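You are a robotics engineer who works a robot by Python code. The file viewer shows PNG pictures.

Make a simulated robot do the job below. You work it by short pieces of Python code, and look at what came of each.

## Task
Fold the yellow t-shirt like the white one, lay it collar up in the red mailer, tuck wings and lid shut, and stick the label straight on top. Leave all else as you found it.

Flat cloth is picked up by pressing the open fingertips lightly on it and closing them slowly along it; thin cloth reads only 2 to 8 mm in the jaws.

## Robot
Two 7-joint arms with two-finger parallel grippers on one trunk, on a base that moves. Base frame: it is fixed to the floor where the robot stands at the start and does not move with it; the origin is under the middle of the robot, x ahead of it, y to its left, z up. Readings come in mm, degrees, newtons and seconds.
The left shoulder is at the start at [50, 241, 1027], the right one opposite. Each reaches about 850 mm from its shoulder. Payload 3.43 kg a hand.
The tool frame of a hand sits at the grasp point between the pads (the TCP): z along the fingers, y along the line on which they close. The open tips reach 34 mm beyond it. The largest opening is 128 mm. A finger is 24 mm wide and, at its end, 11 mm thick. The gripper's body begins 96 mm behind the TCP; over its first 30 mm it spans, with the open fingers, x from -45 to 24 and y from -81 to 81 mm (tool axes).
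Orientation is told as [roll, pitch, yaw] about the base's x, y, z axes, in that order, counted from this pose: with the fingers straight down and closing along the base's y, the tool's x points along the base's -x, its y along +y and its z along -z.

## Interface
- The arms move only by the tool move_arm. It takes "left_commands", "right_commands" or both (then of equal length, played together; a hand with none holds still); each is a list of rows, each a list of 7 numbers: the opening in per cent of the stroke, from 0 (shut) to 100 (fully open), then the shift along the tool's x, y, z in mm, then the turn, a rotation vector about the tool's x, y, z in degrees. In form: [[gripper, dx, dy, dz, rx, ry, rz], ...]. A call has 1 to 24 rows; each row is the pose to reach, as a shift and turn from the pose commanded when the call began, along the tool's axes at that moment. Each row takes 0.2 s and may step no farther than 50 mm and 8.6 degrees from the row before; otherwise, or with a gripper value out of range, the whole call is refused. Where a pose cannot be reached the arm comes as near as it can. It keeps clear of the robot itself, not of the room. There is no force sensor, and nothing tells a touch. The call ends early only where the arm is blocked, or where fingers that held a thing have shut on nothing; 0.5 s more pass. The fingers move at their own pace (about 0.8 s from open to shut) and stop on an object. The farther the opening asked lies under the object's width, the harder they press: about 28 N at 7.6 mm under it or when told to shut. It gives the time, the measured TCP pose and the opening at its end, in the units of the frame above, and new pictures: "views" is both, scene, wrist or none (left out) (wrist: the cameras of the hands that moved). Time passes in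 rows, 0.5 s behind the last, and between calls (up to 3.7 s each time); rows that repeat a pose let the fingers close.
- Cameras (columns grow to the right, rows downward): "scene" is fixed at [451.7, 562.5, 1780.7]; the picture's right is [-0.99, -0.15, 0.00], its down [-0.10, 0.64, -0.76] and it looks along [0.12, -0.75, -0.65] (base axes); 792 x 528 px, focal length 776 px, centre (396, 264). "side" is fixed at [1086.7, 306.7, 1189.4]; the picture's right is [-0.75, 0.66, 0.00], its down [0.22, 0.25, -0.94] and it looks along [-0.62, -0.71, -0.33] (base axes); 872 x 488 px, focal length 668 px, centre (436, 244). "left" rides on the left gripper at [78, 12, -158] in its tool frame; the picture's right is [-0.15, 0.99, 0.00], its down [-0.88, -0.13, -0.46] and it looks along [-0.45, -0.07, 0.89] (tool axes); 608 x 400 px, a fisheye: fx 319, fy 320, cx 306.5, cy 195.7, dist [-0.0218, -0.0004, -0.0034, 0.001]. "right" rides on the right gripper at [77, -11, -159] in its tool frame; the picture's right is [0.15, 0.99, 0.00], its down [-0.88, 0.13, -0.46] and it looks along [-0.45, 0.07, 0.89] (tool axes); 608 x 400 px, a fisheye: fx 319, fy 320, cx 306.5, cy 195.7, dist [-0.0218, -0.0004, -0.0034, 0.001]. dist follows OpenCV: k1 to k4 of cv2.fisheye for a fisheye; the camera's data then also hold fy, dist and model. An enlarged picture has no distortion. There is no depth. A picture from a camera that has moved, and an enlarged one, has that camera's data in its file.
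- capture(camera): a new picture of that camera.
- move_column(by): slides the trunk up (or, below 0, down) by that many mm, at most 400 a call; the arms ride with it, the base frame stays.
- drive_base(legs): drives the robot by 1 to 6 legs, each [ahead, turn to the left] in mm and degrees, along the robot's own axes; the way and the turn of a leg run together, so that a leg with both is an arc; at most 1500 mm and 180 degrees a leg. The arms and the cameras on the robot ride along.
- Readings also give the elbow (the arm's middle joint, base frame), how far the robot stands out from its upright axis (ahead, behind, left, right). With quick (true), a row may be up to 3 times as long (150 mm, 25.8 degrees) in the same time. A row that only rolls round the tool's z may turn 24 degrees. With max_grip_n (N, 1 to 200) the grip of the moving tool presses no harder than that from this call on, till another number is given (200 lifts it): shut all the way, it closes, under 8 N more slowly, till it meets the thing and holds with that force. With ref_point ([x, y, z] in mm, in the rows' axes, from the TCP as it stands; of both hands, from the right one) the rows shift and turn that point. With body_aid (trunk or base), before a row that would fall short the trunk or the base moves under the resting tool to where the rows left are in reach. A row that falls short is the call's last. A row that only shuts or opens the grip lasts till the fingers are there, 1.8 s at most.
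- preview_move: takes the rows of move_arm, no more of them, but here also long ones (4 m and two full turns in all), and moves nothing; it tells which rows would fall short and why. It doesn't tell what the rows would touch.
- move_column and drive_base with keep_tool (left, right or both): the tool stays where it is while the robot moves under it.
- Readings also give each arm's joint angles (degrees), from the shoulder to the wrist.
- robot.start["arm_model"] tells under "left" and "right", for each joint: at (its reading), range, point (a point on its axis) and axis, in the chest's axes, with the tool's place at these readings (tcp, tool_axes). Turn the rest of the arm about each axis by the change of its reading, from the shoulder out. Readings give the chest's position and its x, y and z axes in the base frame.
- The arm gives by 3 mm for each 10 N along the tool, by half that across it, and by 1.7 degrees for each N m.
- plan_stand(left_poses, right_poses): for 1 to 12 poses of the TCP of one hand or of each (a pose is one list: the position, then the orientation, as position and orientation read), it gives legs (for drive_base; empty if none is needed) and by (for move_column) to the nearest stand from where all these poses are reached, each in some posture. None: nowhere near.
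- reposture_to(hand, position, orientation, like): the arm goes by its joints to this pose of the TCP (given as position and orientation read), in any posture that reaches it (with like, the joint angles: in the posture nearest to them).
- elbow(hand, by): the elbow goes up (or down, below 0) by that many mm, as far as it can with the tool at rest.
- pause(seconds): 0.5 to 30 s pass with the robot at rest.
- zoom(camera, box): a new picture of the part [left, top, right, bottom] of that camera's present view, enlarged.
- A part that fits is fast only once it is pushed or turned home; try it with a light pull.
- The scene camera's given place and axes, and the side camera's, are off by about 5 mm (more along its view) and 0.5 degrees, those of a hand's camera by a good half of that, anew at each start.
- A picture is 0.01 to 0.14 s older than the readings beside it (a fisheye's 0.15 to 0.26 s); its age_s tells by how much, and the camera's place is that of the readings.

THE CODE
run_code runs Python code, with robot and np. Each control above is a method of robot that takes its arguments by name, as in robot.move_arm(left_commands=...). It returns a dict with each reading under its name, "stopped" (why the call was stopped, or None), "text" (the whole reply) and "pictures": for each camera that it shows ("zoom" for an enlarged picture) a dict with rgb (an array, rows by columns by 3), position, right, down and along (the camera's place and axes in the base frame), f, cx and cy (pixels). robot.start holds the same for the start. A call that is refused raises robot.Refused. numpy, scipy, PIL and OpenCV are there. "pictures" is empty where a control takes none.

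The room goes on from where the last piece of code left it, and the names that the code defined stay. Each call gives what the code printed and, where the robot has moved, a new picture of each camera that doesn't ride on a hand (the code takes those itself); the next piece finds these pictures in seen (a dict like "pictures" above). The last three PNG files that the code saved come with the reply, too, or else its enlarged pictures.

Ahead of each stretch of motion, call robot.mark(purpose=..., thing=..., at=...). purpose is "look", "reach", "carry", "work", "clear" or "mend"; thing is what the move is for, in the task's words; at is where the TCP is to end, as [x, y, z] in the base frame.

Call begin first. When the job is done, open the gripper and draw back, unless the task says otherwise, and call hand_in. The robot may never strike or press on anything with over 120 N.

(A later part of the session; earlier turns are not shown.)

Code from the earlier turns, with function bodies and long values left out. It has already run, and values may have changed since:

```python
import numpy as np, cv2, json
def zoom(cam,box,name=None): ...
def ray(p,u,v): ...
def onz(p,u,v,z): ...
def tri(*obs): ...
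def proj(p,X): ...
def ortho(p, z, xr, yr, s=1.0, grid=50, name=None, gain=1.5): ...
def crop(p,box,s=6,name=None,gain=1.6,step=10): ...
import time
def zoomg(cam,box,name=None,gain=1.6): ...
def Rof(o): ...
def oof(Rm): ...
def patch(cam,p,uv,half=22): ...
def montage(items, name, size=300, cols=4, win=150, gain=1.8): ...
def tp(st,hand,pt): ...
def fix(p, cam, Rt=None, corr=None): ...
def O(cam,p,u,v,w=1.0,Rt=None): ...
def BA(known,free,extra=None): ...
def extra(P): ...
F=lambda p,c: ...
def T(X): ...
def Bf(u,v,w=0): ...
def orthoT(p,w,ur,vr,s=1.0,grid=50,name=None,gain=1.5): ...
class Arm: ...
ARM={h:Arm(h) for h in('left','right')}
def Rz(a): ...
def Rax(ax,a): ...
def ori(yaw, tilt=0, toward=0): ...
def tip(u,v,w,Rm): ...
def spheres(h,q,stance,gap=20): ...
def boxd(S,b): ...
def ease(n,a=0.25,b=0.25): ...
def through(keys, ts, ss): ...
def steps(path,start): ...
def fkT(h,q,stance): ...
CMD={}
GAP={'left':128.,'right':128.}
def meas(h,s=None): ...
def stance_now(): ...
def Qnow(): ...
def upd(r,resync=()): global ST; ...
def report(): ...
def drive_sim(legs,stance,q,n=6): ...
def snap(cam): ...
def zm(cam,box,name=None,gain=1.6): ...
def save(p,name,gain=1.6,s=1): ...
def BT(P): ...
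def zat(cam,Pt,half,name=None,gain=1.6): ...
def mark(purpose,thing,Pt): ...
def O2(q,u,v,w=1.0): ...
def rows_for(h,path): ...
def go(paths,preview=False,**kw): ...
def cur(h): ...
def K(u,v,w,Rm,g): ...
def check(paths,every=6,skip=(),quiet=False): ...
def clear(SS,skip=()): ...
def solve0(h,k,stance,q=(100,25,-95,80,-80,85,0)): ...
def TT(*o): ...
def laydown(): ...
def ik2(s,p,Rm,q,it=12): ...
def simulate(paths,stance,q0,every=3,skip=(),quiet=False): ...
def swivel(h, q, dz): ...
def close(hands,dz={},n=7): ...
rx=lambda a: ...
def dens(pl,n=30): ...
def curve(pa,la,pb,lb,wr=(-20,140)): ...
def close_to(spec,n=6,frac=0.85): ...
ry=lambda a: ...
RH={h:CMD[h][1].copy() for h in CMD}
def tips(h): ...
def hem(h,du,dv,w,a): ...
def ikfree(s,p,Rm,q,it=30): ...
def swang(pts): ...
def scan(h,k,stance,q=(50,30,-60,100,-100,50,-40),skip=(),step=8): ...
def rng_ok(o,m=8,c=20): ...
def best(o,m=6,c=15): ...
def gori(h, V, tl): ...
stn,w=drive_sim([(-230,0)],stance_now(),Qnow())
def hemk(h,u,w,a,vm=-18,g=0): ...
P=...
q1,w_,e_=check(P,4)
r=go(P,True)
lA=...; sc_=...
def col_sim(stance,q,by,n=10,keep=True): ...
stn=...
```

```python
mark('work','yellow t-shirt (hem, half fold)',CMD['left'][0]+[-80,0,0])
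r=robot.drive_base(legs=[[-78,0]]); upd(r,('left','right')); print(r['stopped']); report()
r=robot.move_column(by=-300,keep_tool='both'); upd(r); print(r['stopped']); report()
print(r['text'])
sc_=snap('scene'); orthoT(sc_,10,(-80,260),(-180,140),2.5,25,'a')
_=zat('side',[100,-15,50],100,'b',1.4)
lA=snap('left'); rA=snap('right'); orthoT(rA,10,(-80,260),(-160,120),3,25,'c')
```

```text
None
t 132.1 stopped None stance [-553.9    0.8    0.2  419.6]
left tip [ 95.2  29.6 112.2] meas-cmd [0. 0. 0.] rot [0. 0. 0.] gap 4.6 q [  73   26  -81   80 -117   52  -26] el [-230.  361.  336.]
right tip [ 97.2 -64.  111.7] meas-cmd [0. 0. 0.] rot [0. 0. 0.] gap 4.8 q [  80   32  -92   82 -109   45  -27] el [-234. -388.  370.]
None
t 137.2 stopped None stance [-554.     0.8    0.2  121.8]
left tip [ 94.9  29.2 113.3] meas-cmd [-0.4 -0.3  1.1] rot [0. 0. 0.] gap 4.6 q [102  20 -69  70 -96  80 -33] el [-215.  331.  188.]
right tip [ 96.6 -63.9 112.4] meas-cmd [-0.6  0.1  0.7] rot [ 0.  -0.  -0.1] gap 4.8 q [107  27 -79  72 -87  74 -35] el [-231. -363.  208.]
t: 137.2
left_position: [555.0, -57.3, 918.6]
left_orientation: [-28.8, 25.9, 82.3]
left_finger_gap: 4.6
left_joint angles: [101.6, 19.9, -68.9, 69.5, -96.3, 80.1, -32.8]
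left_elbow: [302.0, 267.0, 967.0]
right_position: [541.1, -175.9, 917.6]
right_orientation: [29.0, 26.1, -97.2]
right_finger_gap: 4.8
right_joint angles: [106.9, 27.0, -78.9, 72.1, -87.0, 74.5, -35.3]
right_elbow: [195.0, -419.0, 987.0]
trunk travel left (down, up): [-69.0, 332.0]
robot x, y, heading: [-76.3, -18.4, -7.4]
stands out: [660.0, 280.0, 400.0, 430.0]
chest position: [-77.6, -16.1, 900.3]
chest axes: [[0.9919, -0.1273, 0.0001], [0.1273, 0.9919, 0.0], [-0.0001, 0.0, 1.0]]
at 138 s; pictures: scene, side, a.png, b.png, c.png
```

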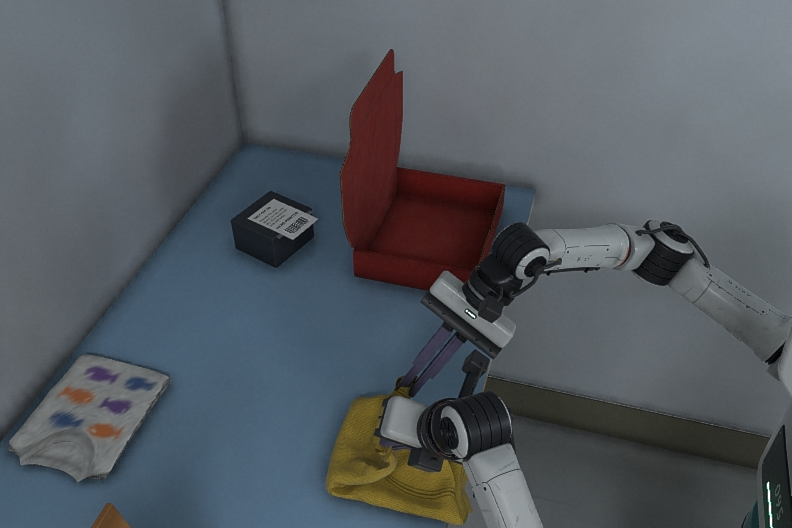

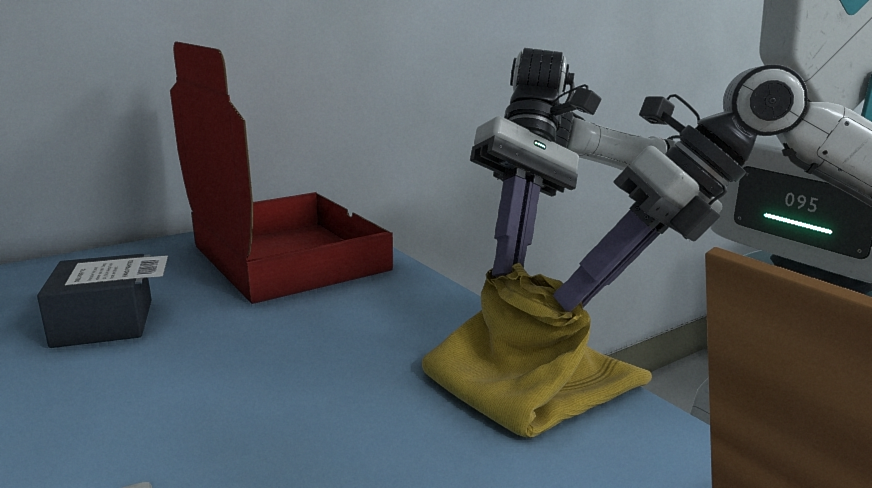

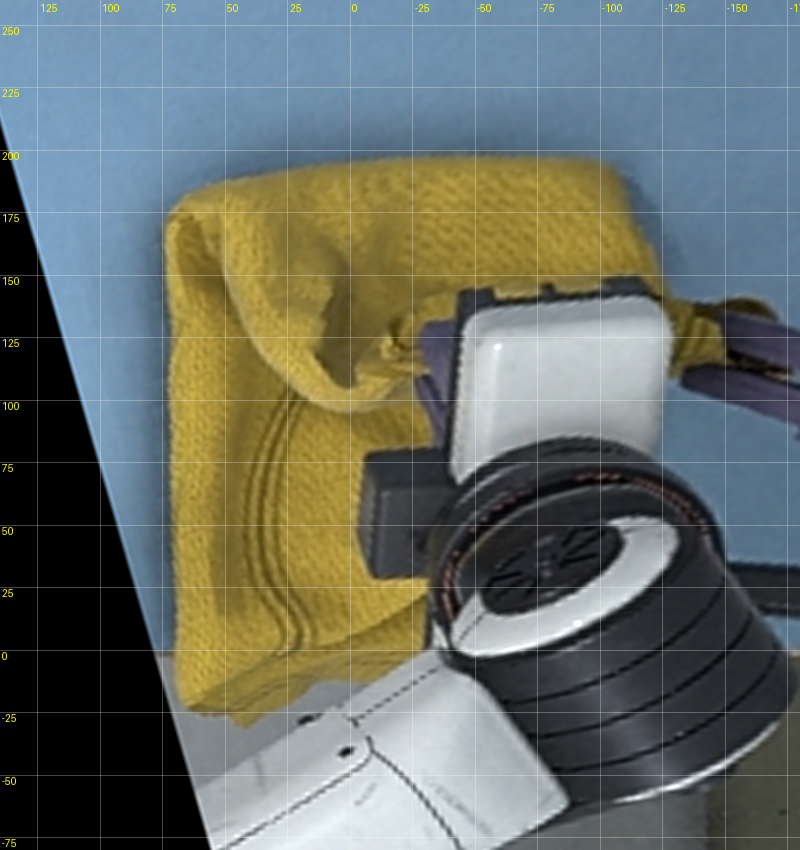

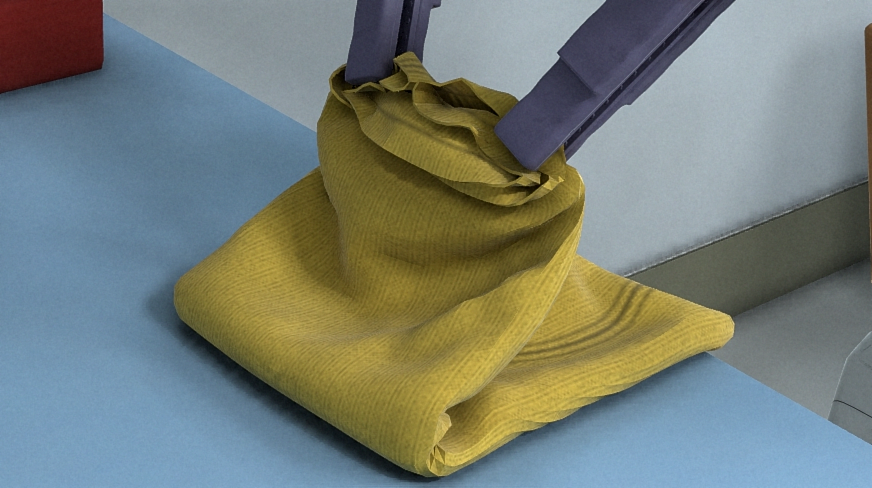

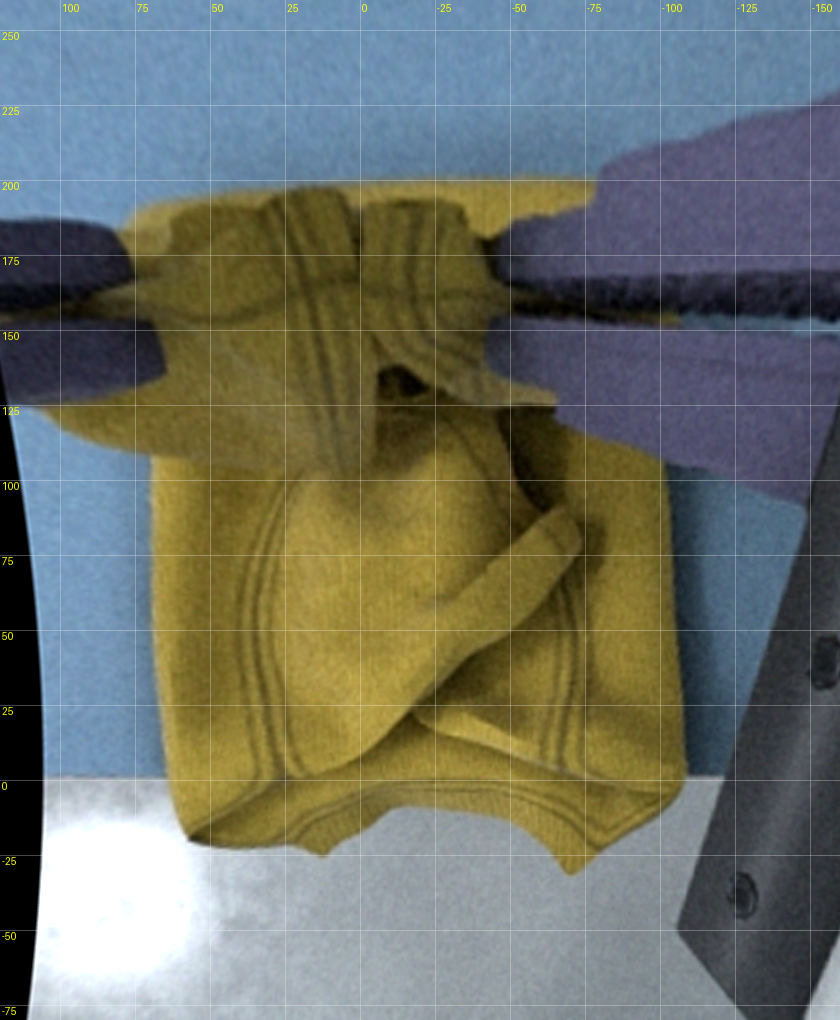

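```python
def corners(k):
    p,Rm,g=k; g=max(g,4.6)
    return np.array([p+Rm@[x,s*(g/2+t),34] for x in(-12,12) for s in(-1,1) for t in(0,11)])
for h in CMD:
    c=corners(hemk(h,33,30,64)); print(h,np.round(c[np.argsort(c[:,2])[:2]],1))
P={h:through([cur(h),hemk(h,62,90,46),hemk(h,40,56,58),hemk(h,33,31,64)],[0,1.2,2.2,3],ease(9)*3) for h in CMD}
q1,w_,e_=check(P,4)
r=go(P,True)
if 'every row' in r['text'] and w_[0]>15:
    mark('work','yellow t-shirt (hem, half fold)',P['left'][-1][0])
    go(P)
    sc_=snap('scene'); orthoT(sc_,15,(-80,260),(-180,140),2.5,25,'a')
    _=zat('side',[70,-15,20],70,'b',1.4)
    lA=snap('left'); rA=snap('right'); save(rA,'c',1.4,1.6)
```

```text
left [[28.  36.7 14.5]
 [22.4 15.2 23.3]]
right [[ 30.  -72.7  14.5]
 [ 24.4 -51.2  23.3]]
left 9 max step [20.6  5.1]
right 9 max step [20.6  5.1]
0  l e0/0 q[101  21 -69  73 -98  79 -31] el[-216  339  185] r e0/0 q[107  29 -79  76 -88  73 -34] el[-234 -371  206] [(40, 'l.cam-r.cam'), (177, 'r.body-table')]
4  l e0/0 q[  94   35  -74  109 -122   67  -11] el[-241  405  144] r e0/0 q[ 102   43  -85  111 -116   59  -11] el[-269 -437  174] [(39, 'l.cam-r.cam'), (127, 'r.body-table')]
8  l e0/0 q[  85   39  -80  122 -148   64    1] el[-253  424  101] r e0/0 q[  93   48  -89  124 -146   56    4] el[-279 -455  133] [(39, 'l.cam-r.cam'), (99, 'r.body-table')]
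worst (39, 'l.cam-r.cam') ik err 0.0
preview: every row is in reach
EXTRA ["left joints allow a turn about the tool's z of: [240.0, -220.0]", "right joints allow a turn about the tool's z of: [230.0, -230.0]"]
t 139.9 stopped None stance [-553.9    0.8    0.2  121.9]
left tip [31.5 28.5 30.9] meas-cmd [-0.4 -0.1 -0. ] rot [ 0.1  0.1 -0.2] gap 4.4 q [  84   39  -79  122 -148   64    0] el [-254.  424.   98.]
right tip [ 33.5 -64.1  31.1] meas-cmd [-0.6  0.7  0.2] rot [-0.   0.  -0.1] gap 4.4 q [  91   48  -87  124 -146   57    3] el [-279. -454.  128.]
at 141 s; pictures: scene, side, a.png, b.png, c.png
```

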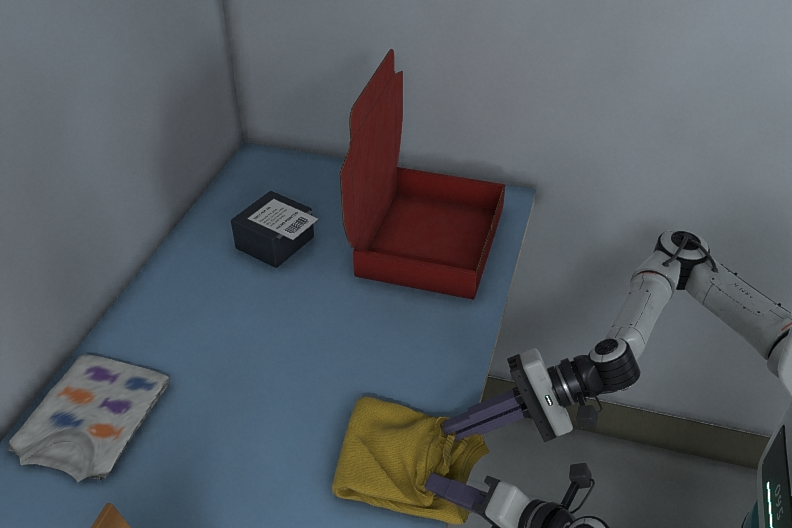

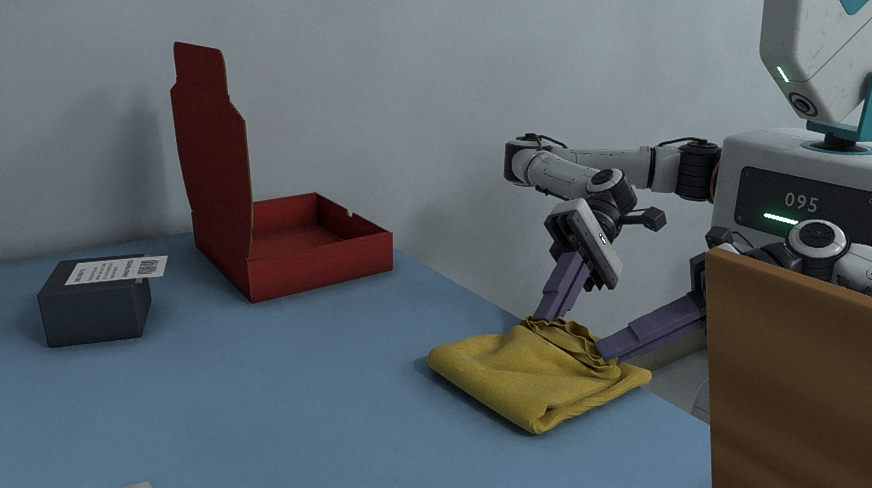

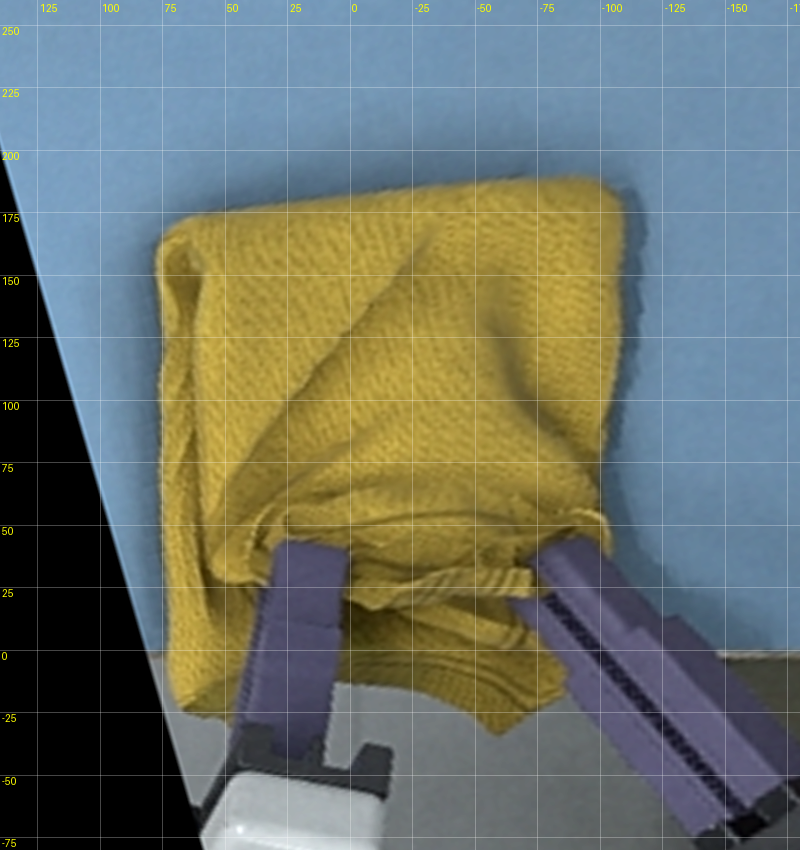

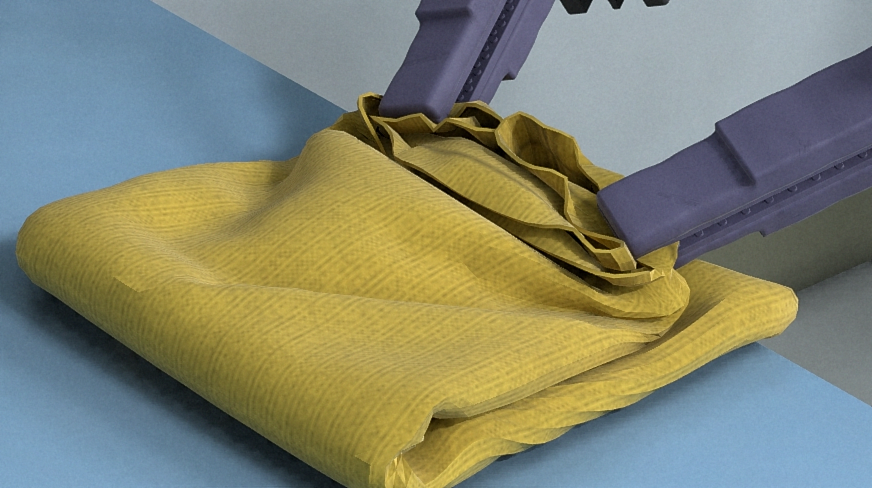

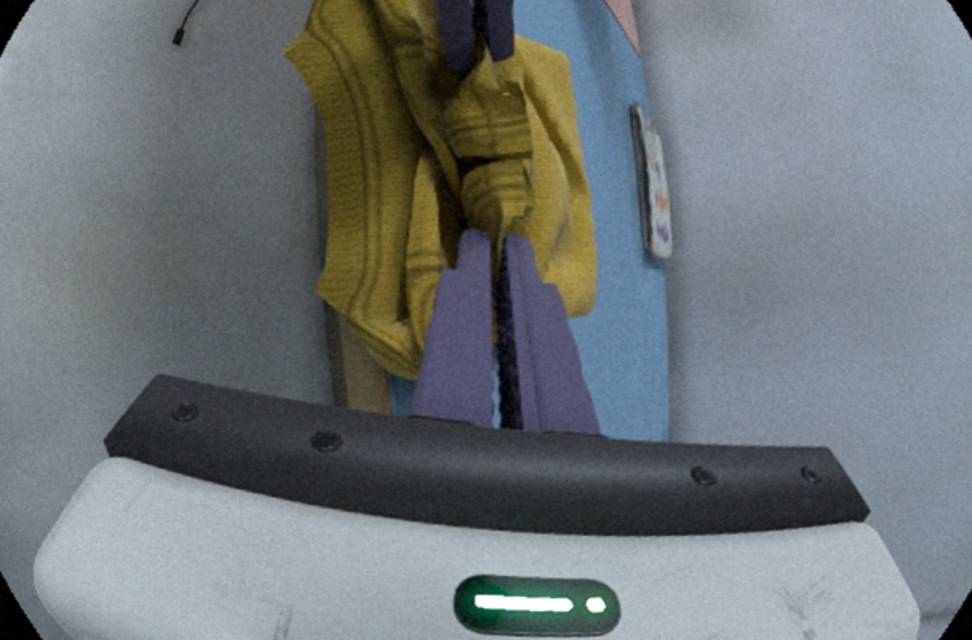

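```python
DR={'left':14,'right':20}
P={h:through([cur(h),hemk(h,32,24.5,64),hemk(h,31,22,64),hemk(h,32-DR[h],22,64)],[0,1,2,5],[1,2,2.6,3.5,4.4,5]) for h in CMD}
q1,w_,e_=check(P,5)
r=go(P,True)
if 'every row' in r['text'] and w_[0]>15:
    mark('work','yellow t-shirt (slide to the table edge)',P['left'][-1][0])
    go(P)
    sc_=snap('scene'); orthoT(sc_,15,(-80,260),(-180,140),2.5,25,'a')
    _=zat('side',[70,-15,20],70,'b',1.4)
    lA=snap('left'); rA=snap('right'); save(rA,'c',1.4,1.6)
```

```text
left 6 max step [6.6 0. ]
right 6 max step [7. 0.]
0  l e0/0 q[  83   39  -79  122 -149   64    1] el[-254  424   93] r e0/0 q[  90   48  -87  124 -147   57    3] el[-279 -455  124] [(39, 'l.cam-r.cam'), (96, 'r.body-table')]
5  l e0/0 q[  82   40  -79  125 -150   66    2] el[-256  426   92] r e0/0 q[  90   49  -87  128 -148   59    5] el[-284 -460  122] [(39, 'l.cam-r.cam'), (109, 'l.body-table')]
worst (39, 'l.cam-r.cam') ik err 0.0
preview: every row is in reach
EXTRA ["left joints allow a turn about the tool's z of: [240.0, -210.0]", "right joints allow a turn about the tool's z of: [230.0, -230.0]"]
t 142.8 stopped None stance [-554.     0.8    0.2  118.4]
left tip [16.2 28.8 22.3] meas-cmd [-0.7  0.2  0.4] rot [ 0.1  0.1 -0.2] gap 4.4 q [  83   40  -79  125 -149   66    1] el [-256.  426.   90.]
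right tip [ 13.6 -64.8  22.2] meas-cmd [ 0.6 -0.   0.2] rot [ 0.  -0.1 -0.1] gap 4.4 q [  92   49  -89  128 -148   59    6] el [-283. -460.  126.]
at 143 s; pictures: scene, side, a.png, b.png, c.png
```

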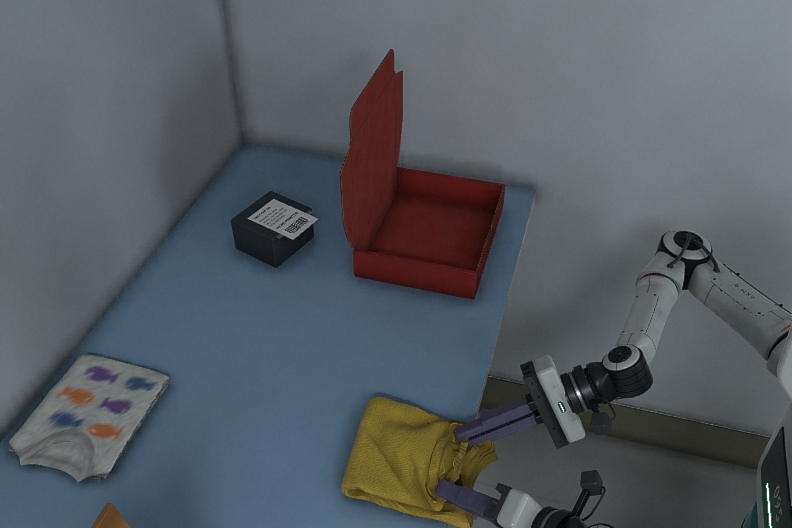

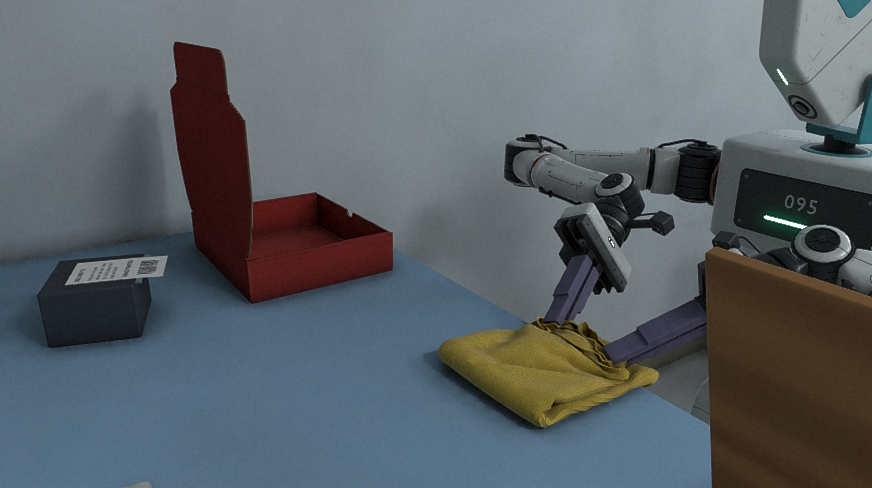

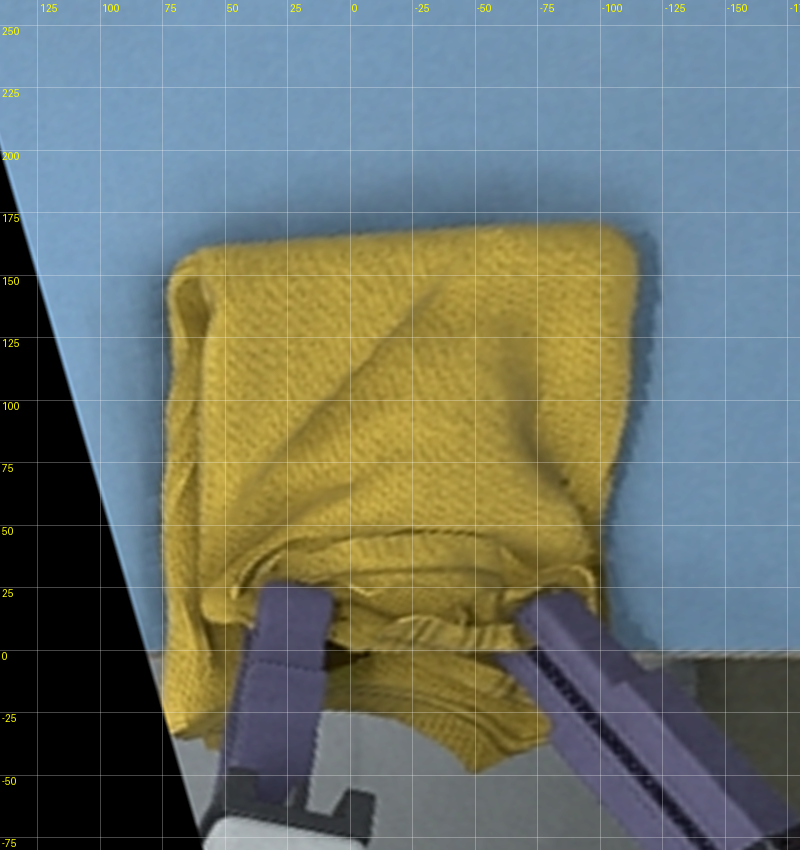

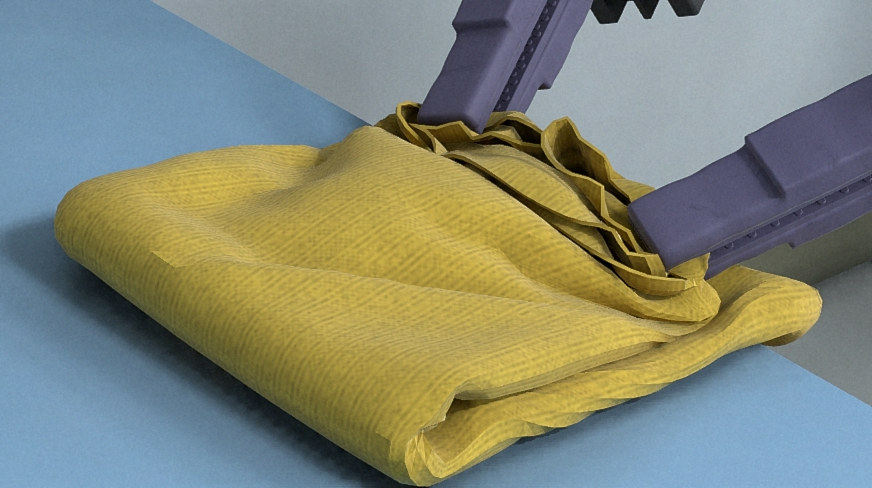

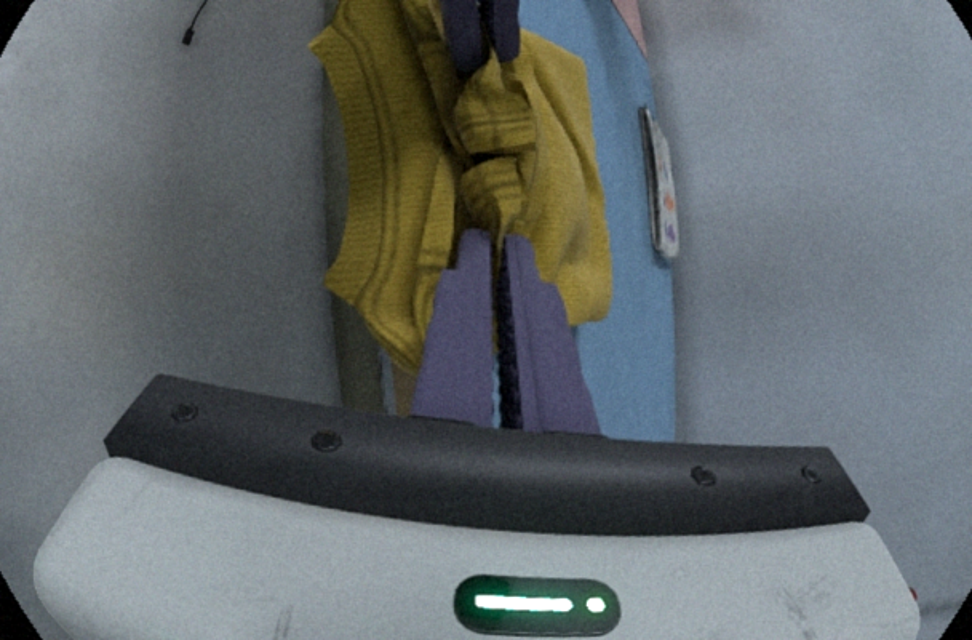

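```python
def tws(o,m=10,c=20):
    g=[x for x in o if x[1]>=m and x[2][0]>=c]
    if not g: return None
    b=max(g,key=lambda x:min(x[1],x[2][0])); return (round(g[0][0]),round(g[-1][0]),round(min(b[1],b[2][0])))
t0=time.time()
VL,VR=25,10
for st_ in [(-220,-200,-22),(-220,-280,-15),(-220,-280,-28),(-250,-330,-12),(-200,-150,-35),(-230,-240,-35)]:
    s_=(*st_,440); msg=str(st_)
    for nm,(u,w,tl) in dict(hi=(80,285,55),mid=(150,120,30),end=(238,30,22)).items():
        msg+=f' | {nm} L{tws(scan("left",K(u,-469,w,gori("left",VL,tl),8),s_,skip=("box",)))} R{tws(scan("right",K(u,-599,w,gori("right",VR,tl),8),s_,skip=("box",)))}'
    print(msg)
print(time.time()-t0)
```

```text
(-220, -200, -22) | hi LNone RNone | mid L(67, 131, 24) R(20, 53, 28) | end L(58, 133, 21) R(9, 72, 26)
(-220, -280, -15) | hi LNone RNone | mid L(72, 140, 25) R(22, 33, 14) | end L(54, 130, 21) R(14, 36, 25)
(-220, -280, -28) | hi LNone RNone | mid L(76, 140, 15) R(14, 35, 21) | end L(62, 124, 19) R(14, 42, 26)
(-250, -330, -12) | hi LNone RNone | mid L(69, 144, 21) R(20, 20, 12) | end L(41, 130, 21) R(22, 22, 13)
(-200, -150, -35) | hi LNone R(13, 95, 18) | mid L(72, 141, 27) R(11, 121, 44) | end L(63, 130, 21) R(11, 132, 26)
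(-230, -240, -35) | hi LNone RNone | mid L(76, 140, 18) R(8, 45, 30) | end L(67, 124, 21) R(15, 131, 26)
2.6979379653930664
at 143 s; pictures: none, as the robot has not moved
```

```python
P={}
for h in CMD:
    u0=32-DR[h]; s=1 if h=='left' else -1
    P[h]=[hemk(h,u0,28,64,g=12),hemk(h,u0-1,35,64,g=20),hemk(h,u0-7,37,64,g=20),hemk(h,u0-18,38,63.5,g=20),hemk(h,u0-31,39,63,g=20),hemk(h,u0-44,40,62,g=20),hemk(h,-44,42,61,g=22),hemk(h,-55,44,59.5,g=30),hemk(h,-61,45,58,g=40)]
q1,w_,e_=check(P,4)
r=go(P,True)
if 'every row' in r['text'] and w_[0]>15:
    mark('clear','yellow t-shirt (hem)',P['left'][-1][0])
    go(P)
    sc_=snap('scene'); orthoT(sc_,15,(-80,260),(-180,140),2.5,25,'a')
    _=zat('side',[50,-15,20],70,'b',1.4)
    lA=snap('left'); rA=snap('right'); save(rA,'c',1.4,1.6)
```

```text
left 9 max step [17.9  1.5]
right 9 max step [12.9  1.5]
0  l e0/0 q[  83   40  -78  125 -149   67    1] el[-255  425   93] r e0/0 q[  92   49  -88  128 -146   59    6] el[-284 -460  128] [(39, 'l.cam-r.cam'), (112, 'l.body-table')]
4  l e0/0 q[  85   40  -77  130 -146   72    4] el[-256  428  101] r e0/0 q[  95   50  -87  134 -143   64    7] el[-289 -465  137] [(39, 'l.cam-r.cam'), (123, 'r.wrist-trunk')]
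8  l e0/0 q[  88   40  -74  136 -136   80    7] el[-254  426  116] r e0/0 q[  99   51  -84  139 -132   69    9] el[-294 -467  153] [(39, 'l.cam-r.cam'), (87, 'l.wrist-trunk')]
worst (39, 'l.cam-r.cam') ik err 0.1
preview: every row is in reach
EXTRA ["left joints allow a turn about the tool's z of: [250.0, -210.0]", "right joints allow a turn about the tool's z of: [220.0, -230.0]"]
t 145.6 stopped None stance [-553.9    0.8    0.2  123.3]
left tip [-62.4  28.5  44.6] meas-cmd [-0.4 -0.3 -0.4] rot [-0.  -0.1  0.2] gap 39.4 q [  87   40  -74  137 -138   80    8] el [-254.  426.  118.]
right tip [-60.5 -64.9  45. ] meas-cmd [-0.5 -0.3 -0.1] rot [ 0.1 -0.  -0. ] gap 40.5 q [  97   51  -83  139 -134   69    9] el [-293. -467.  152.]
at 146 s; pictures: scene, side, a.png, b.png, c.png
```

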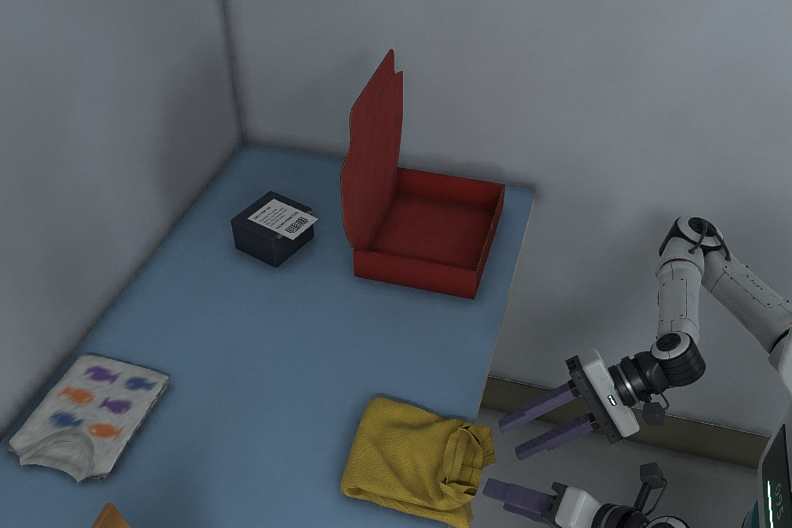

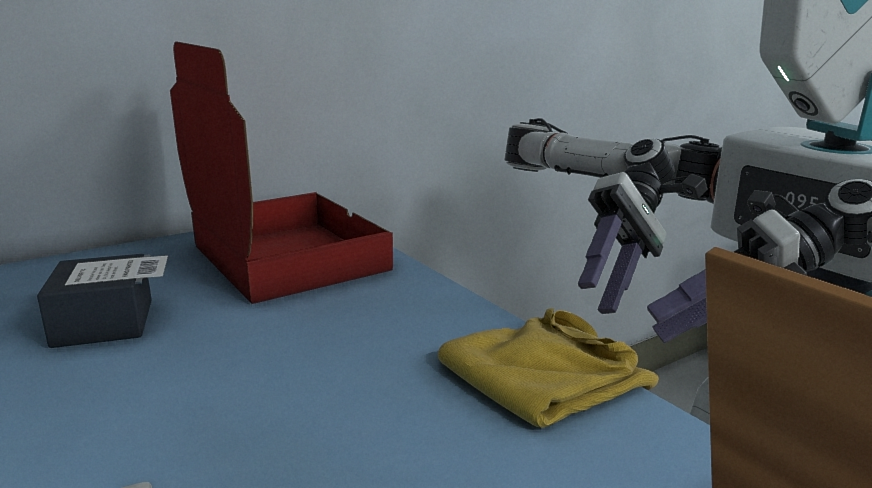

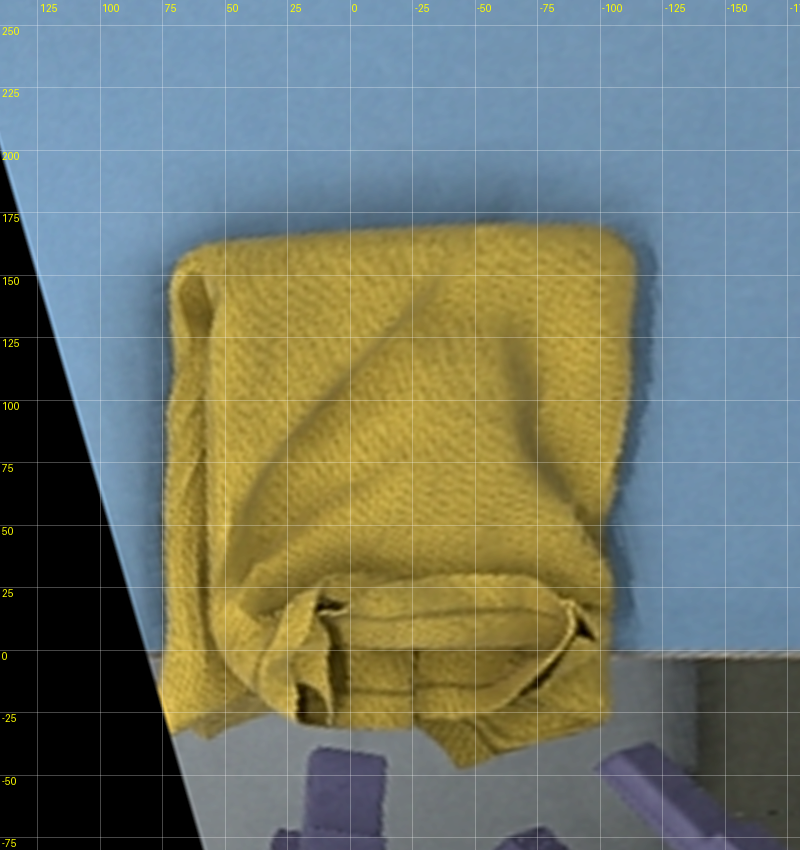

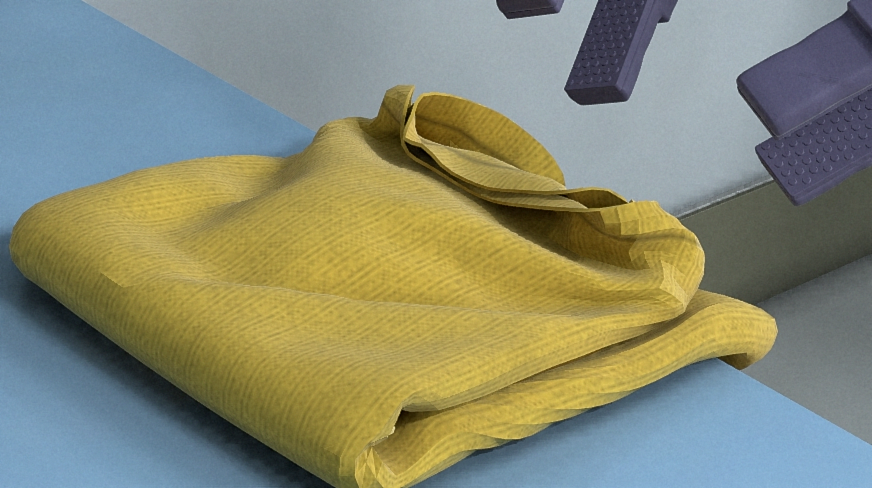

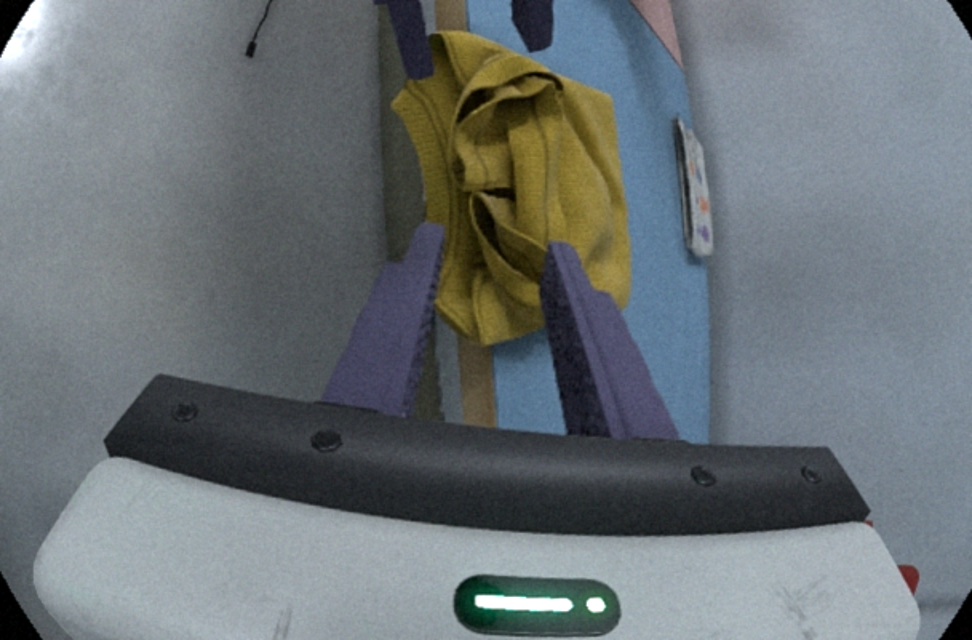

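```python
zl=zat('left',[0,-15,20],85,'a',1.6); zr=zat('right',[0,-15,20],85,'b',1.6); zs=zat('scene',[10,-15,25],50,'c',1.5); zd=zat('side',[10,-15,25],50,None)
print(zl['rgb'].shape,zr['rgb'].shape,zs['rgb'].shape,zd['rgb'].shape)
```

```text
(608, 608, 3) (608, 608, 3) (528, 792, 3) (488, 872, 3)
at 146 s; pictures: a.png, b.png, c.png
```

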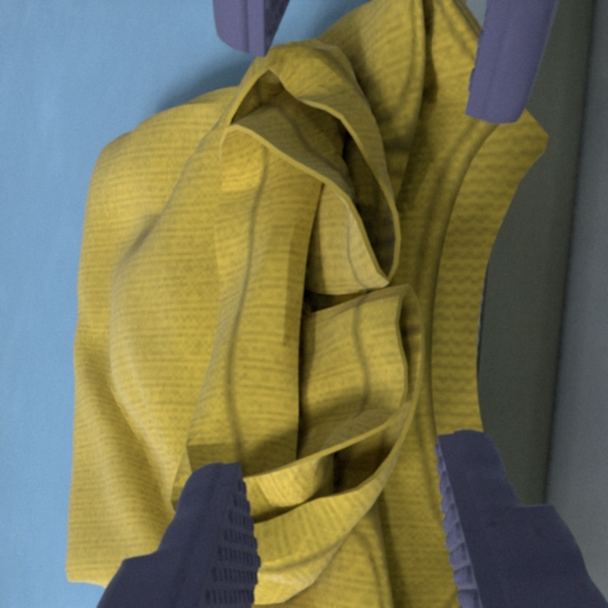

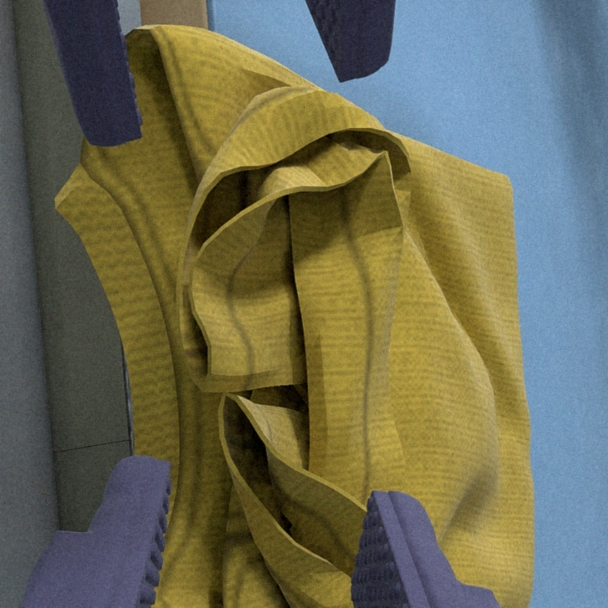

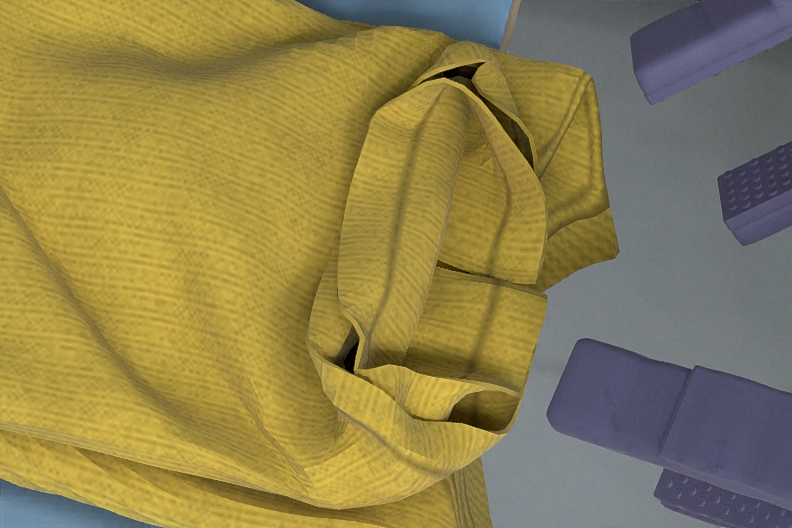

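```python
save(zd,'d',1.5,1)
```

```text
at 146 s; pictures: d.png
```

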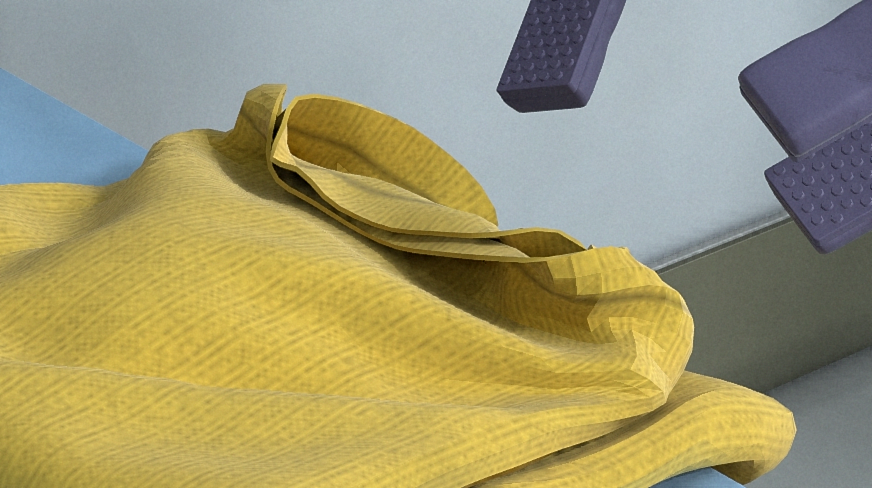

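```python
print('B',TT((zl,388,285),(zr,222,395),(zs,540,287)))
print('C left inner apex',TT((zr,387,152),(zs,358,368)))
print('D left outer apex',TT((zr,408,170),(zs,310,345)))
print('A right inner apex',TT((zl,228,127),(zs,372,115),(zd,275,157)))
print('A2',TT((zs,447,80),(zd,295,98)))
print('right outer apex',TT((zl,265,65),(zs,420,80),(zd,280,95)))
print('E collar R',TT((zl,548,140),(zs,618,255)))
print('H shoulder R',TT((zl,425,2),(zs,585,72)))
print('I shoulder L',TT((zr,145,30),(zd,793,420)))
print('cuff root mid',TT((zl,303,305),(zr,305,392),(zs,436,265)))
print('left flap kink',TT((zl,400,415),(zr,195,262),(zs,522,392)))
```

```text
B (array([-27.9, -28.2,  14. ]), [2.4, 2.7, 1.8])
C left inner apex (array([10.4, 31.4, 44.6]), [0.8, 0.8])
D left outer apex (array([23.7, 29.5, 45.1]), [0.3, 0.3])
A right inner apex (array([ 23.8, -63.7,  34. ]), [8.9, 6.8, 3.8])
A2 (array([  8. , -68.2,  42.9]), [0.3, 0.3])
right outer apex (array([  9.6, -77. ,  37.1]), [7.0, 8.8, 5.0])
E collar R (array([-46.8, -64.6, -15.7]), [0.2, 0.2])
H shoulder R (array([-27.1, -98.8,  13.5]), [4.0, 4.0])
I shoulder L (array([-30.9,  62.2,   0.2]), [1.2, 1.2])
cuff root mid (array([  1.6, -25.1,  20.1]), [2.2, 3.3, 3.2])
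left flap kink (array([-30.2,   4.2,   9.8]), [1.5, 1.8, 1.1])
at 146 s; pictures: none, as the robot has not moved
```

```python
print(np.round(curve(zs,[(372,115),(355,160),(345,200),(338,260),(340,298)],zd,[(275,157),(295,168),(340,205),(400,235),(500,238)],(10,70)),1))
print(np.round(curve(zs,[(335,245),(315,300),(310,345)],zd,[(272,165),(320,205),(390,250),(450,260),(550,260)],(10,70)),1))
def lowk(h,u,v,w,Rm,g):
    # pose whose lowest fingertip edge has its middle at (u,v) and its lowest corner at w
    k=K(0,0,0,Rm,g); c=corners(k); i=c[:,2].argmin()
    loc=Rm.T@(c[i]-k[0]); mid=k[0]+Rm@[0,loc[1],34]
    return K(u-mid[0],v-mid[1],w-c[i,2],Rm,g)
P={}
for h,s in(('left',1),('right',-1)):
    vv=lambda d:-19+s*d
    Rr=lambda a:gori(h,22,a)
    keys=[cur(h),lowk(h,-12,vv(43),60,Rr(48),16),lowk(h,38,vv(39),56,Rr(38),3),lowk(h,48,vv(38),26,Rr(34),3),lowk(h,20,vv(41),23,Rr(35),3),lowk(h,-8,vv(50),20,Rr(38),3),lowk(h,-35,vv(60),15,Rr(43),3),lowk(h,-62,vv(65),13,Rr(49),12)]
    P[h]=through(keys,[0,2.6,4.8,7,9,11,13,15],np.arange(1,16))
q1,w_,e_=check(P,2)
r=go(P,True)
```

```text
[[ 26.5 -54.7  36.5   0.4]
 [ 27.6 -39.   35.5   0.8]
 [ 27.4 -26.2  34.    1.1]
 [ 24.3  -5.1  36.    0.9]
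 [ 20.2   9.6  40.5   0.8]]
[[ 27.2 -14.4  29.    1.3]
 [ 27.2   9.5  36.5   0.7]
 [ 24.   28.5  44.    0.9]]
left 15 max step [33.2  4.9]
right 15 max step [32.3  4.9]
0  l e0/0 q[  92   39  -73  128 -128   77   -2] el[-251  422  137] r e0/0 q[ 102   49  -83  131 -123   67   -2] el[-289 -461  169] [(36, 'l.cam-r.cam'), (90, 'l.wrist-head')]
2  l e0/0 q[  96   34  -73  111 -115   74  -20] el[-240  402  157] r e0/0 q[ 105   43  -83  114 -109   65  -21] el[-273 -438  188] [(26, 'l.cam-r.cam'), (126, 'l.wrist-head')]
4  l e0/0 q[  96   29  -73   95 -106   74  -30] el[-226  375  160] r e0/0 q[104  37 -83  98 -98  66 -32] el[-252 -410  190] [(19, 'l.cam-r.cam'), (137, 'l.body-table')]
6  l e0/0 q[  94   27  -74   91 -105   73  -33] el[-222  368  149] r e0/0 q[102  35 -84  94 -96  66 -35] el[-244 -402  180] [(18, 'l.cam-r.cam'), (111, 'l.body-table')]
8  l e0/0 q[  94   31  -74   99 -106   74  -27] el[-229  384  147] r e0/0 q[102  39 -85 102 -98  66 -30] el[-255 -419  179] [(24, 'l.cam-r.cam'), (123, 'l.body-table')]
10  l e0/0 q[  93   35  -74  110 -110   74  -22] el[-241  406  143] r e0/0 q[ 103   44  -85  112 -103   65  -24] el[-272 -441  176] [(42, 'l.cam-r.cam'), (136, 'l.body-table')]
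12  l e0/0 q[  92   40  -75  121 -117   73  -16] el[-256  427  137] r e0/0 q[ 102   50  -86  123 -111   64  -17] el[-291 -462  170] [(62, 'l.cam-r.cam'), (123, 'l.wrist-head')]
14  l e0/0 q[  91   43  -75  131 -125   75   -9] el[-266  440  133] r e0/0 q[ 101   54  -86  133 -121   65  -11] el[-306 -477  164] [(72, 'l.cam-r.cam'), (104, 'l.wrist-head')]
worst (18, 'l.cam-r.cam') ik err 0.0
preview: every row is in reach
at 146 s; pictures: scene, side
```

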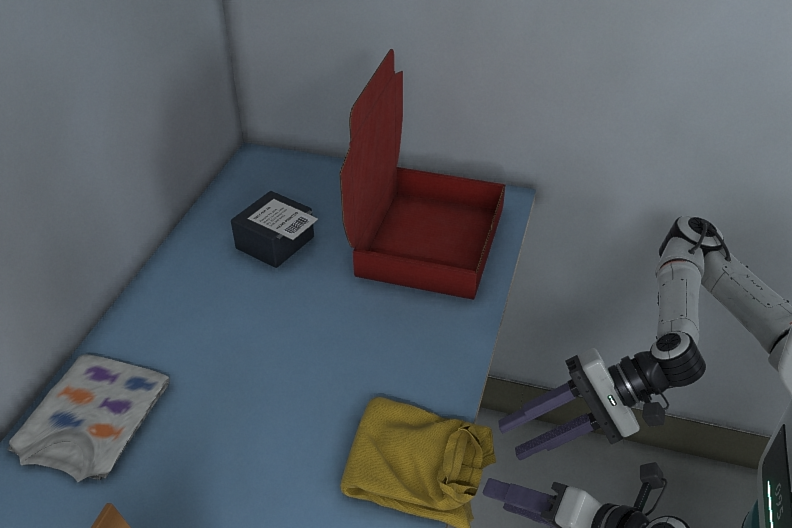

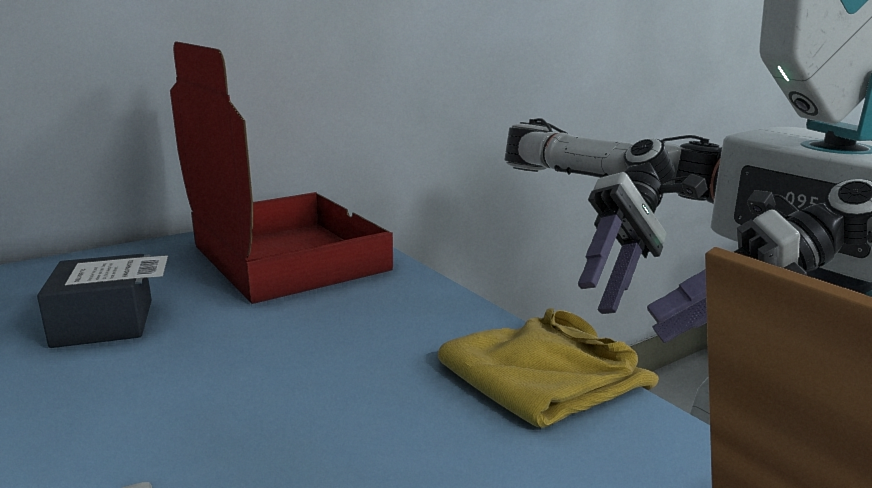

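```python
P={}
for h,s in(('left',1),('right',-1)):
    vv=lambda d:-19+s*d
    Rr=lambda a:gori(h,22,a)
    keys=[cur(h),lowk(h,-12,vv(44),60,Rr(48),16),lowk(h,40,vv(41),56,Rr(38),4),lowk(h,50,vv(40),22,Rr(33),4),lowk(h,20,vv(42),19.5,Rr(34),4),lowk(h,-8,vv(50),17.5,Rr(37),4),lowk(h,-35,vv(60),14,Rr(43),4),lowk(h,-62,vv(65),13,Rr(49),12)]
    P[h]=through(keys,[0,2.6,4.8,7,9,11,13,15],np.arange(1,16))
q1,w_,e_=check(P,20)
r=go(P,True)
if 'every row' in r['text'] and w_[0]>15:
    mark('mend','yellow t-shirt (smooth the turned-up hem)',P['left'][-1][0])
    go(P)
    sc_=snap('scene'); orthoT(sc_,15,(-80,260),(-180,140),2.5,25,'a')
    zd=zat('side',[50,-15,20],70,'b',1.4)
    zs=zat('scene',[10,-15,25],55,'c',1.5)
```

```text
left 15 max step [32.9  4.9]
right 15 max step [32.1  4.9]
0  l e0/0 q[  92   39  -73  128 -128   77   -2] el[-252  422  137] r e0/0 q[ 102   49  -83  131 -123   67   -2] el[-290 -461  169] [(36, 'l.cam-r.cam'), (90, 'l.wrist-head')]
14  l e0/0 q[  91   43  -76  131 -125   74   -9] el[-266  440  133] r e0/0 q[ 101   54  -86  133 -121   64  -10] el[-306 -477  164] [(72, 'l.cam-r.cam'), (104, 'l.wrist-head')]
worst (22, 'l.cam-r.cam') ik err 0.0
preview: every row is in reach
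EXTRA ["left joints allow a turn about the tool's z of: [210.0, -230.0]", "right joints allow a turn about the tool's z of: [230.0, -190.0]"]
t 149.1 stopped None stance [-553.9    0.8    0.2  119.7]
left tip [-51.7  45.8  28.6] meas-cmd [-0.8 -0.2 -0.2] rot [0. 0. 0.] gap 12.4 q [  91   43  -74  131 -125   75  -10] el [-265.  439.  128.]
right tip [-51.4 -83.7  28.6] meas-cmd [-0.5  0.2 -0.3] rot [ 0.2 -0.1  0.1] gap 12.2 q [ 100   54  -84  133 -120   65  -11] el [-306. -477.  158.]
at 149 s; pictures: scene, side, a.png, b.png, c.png
```

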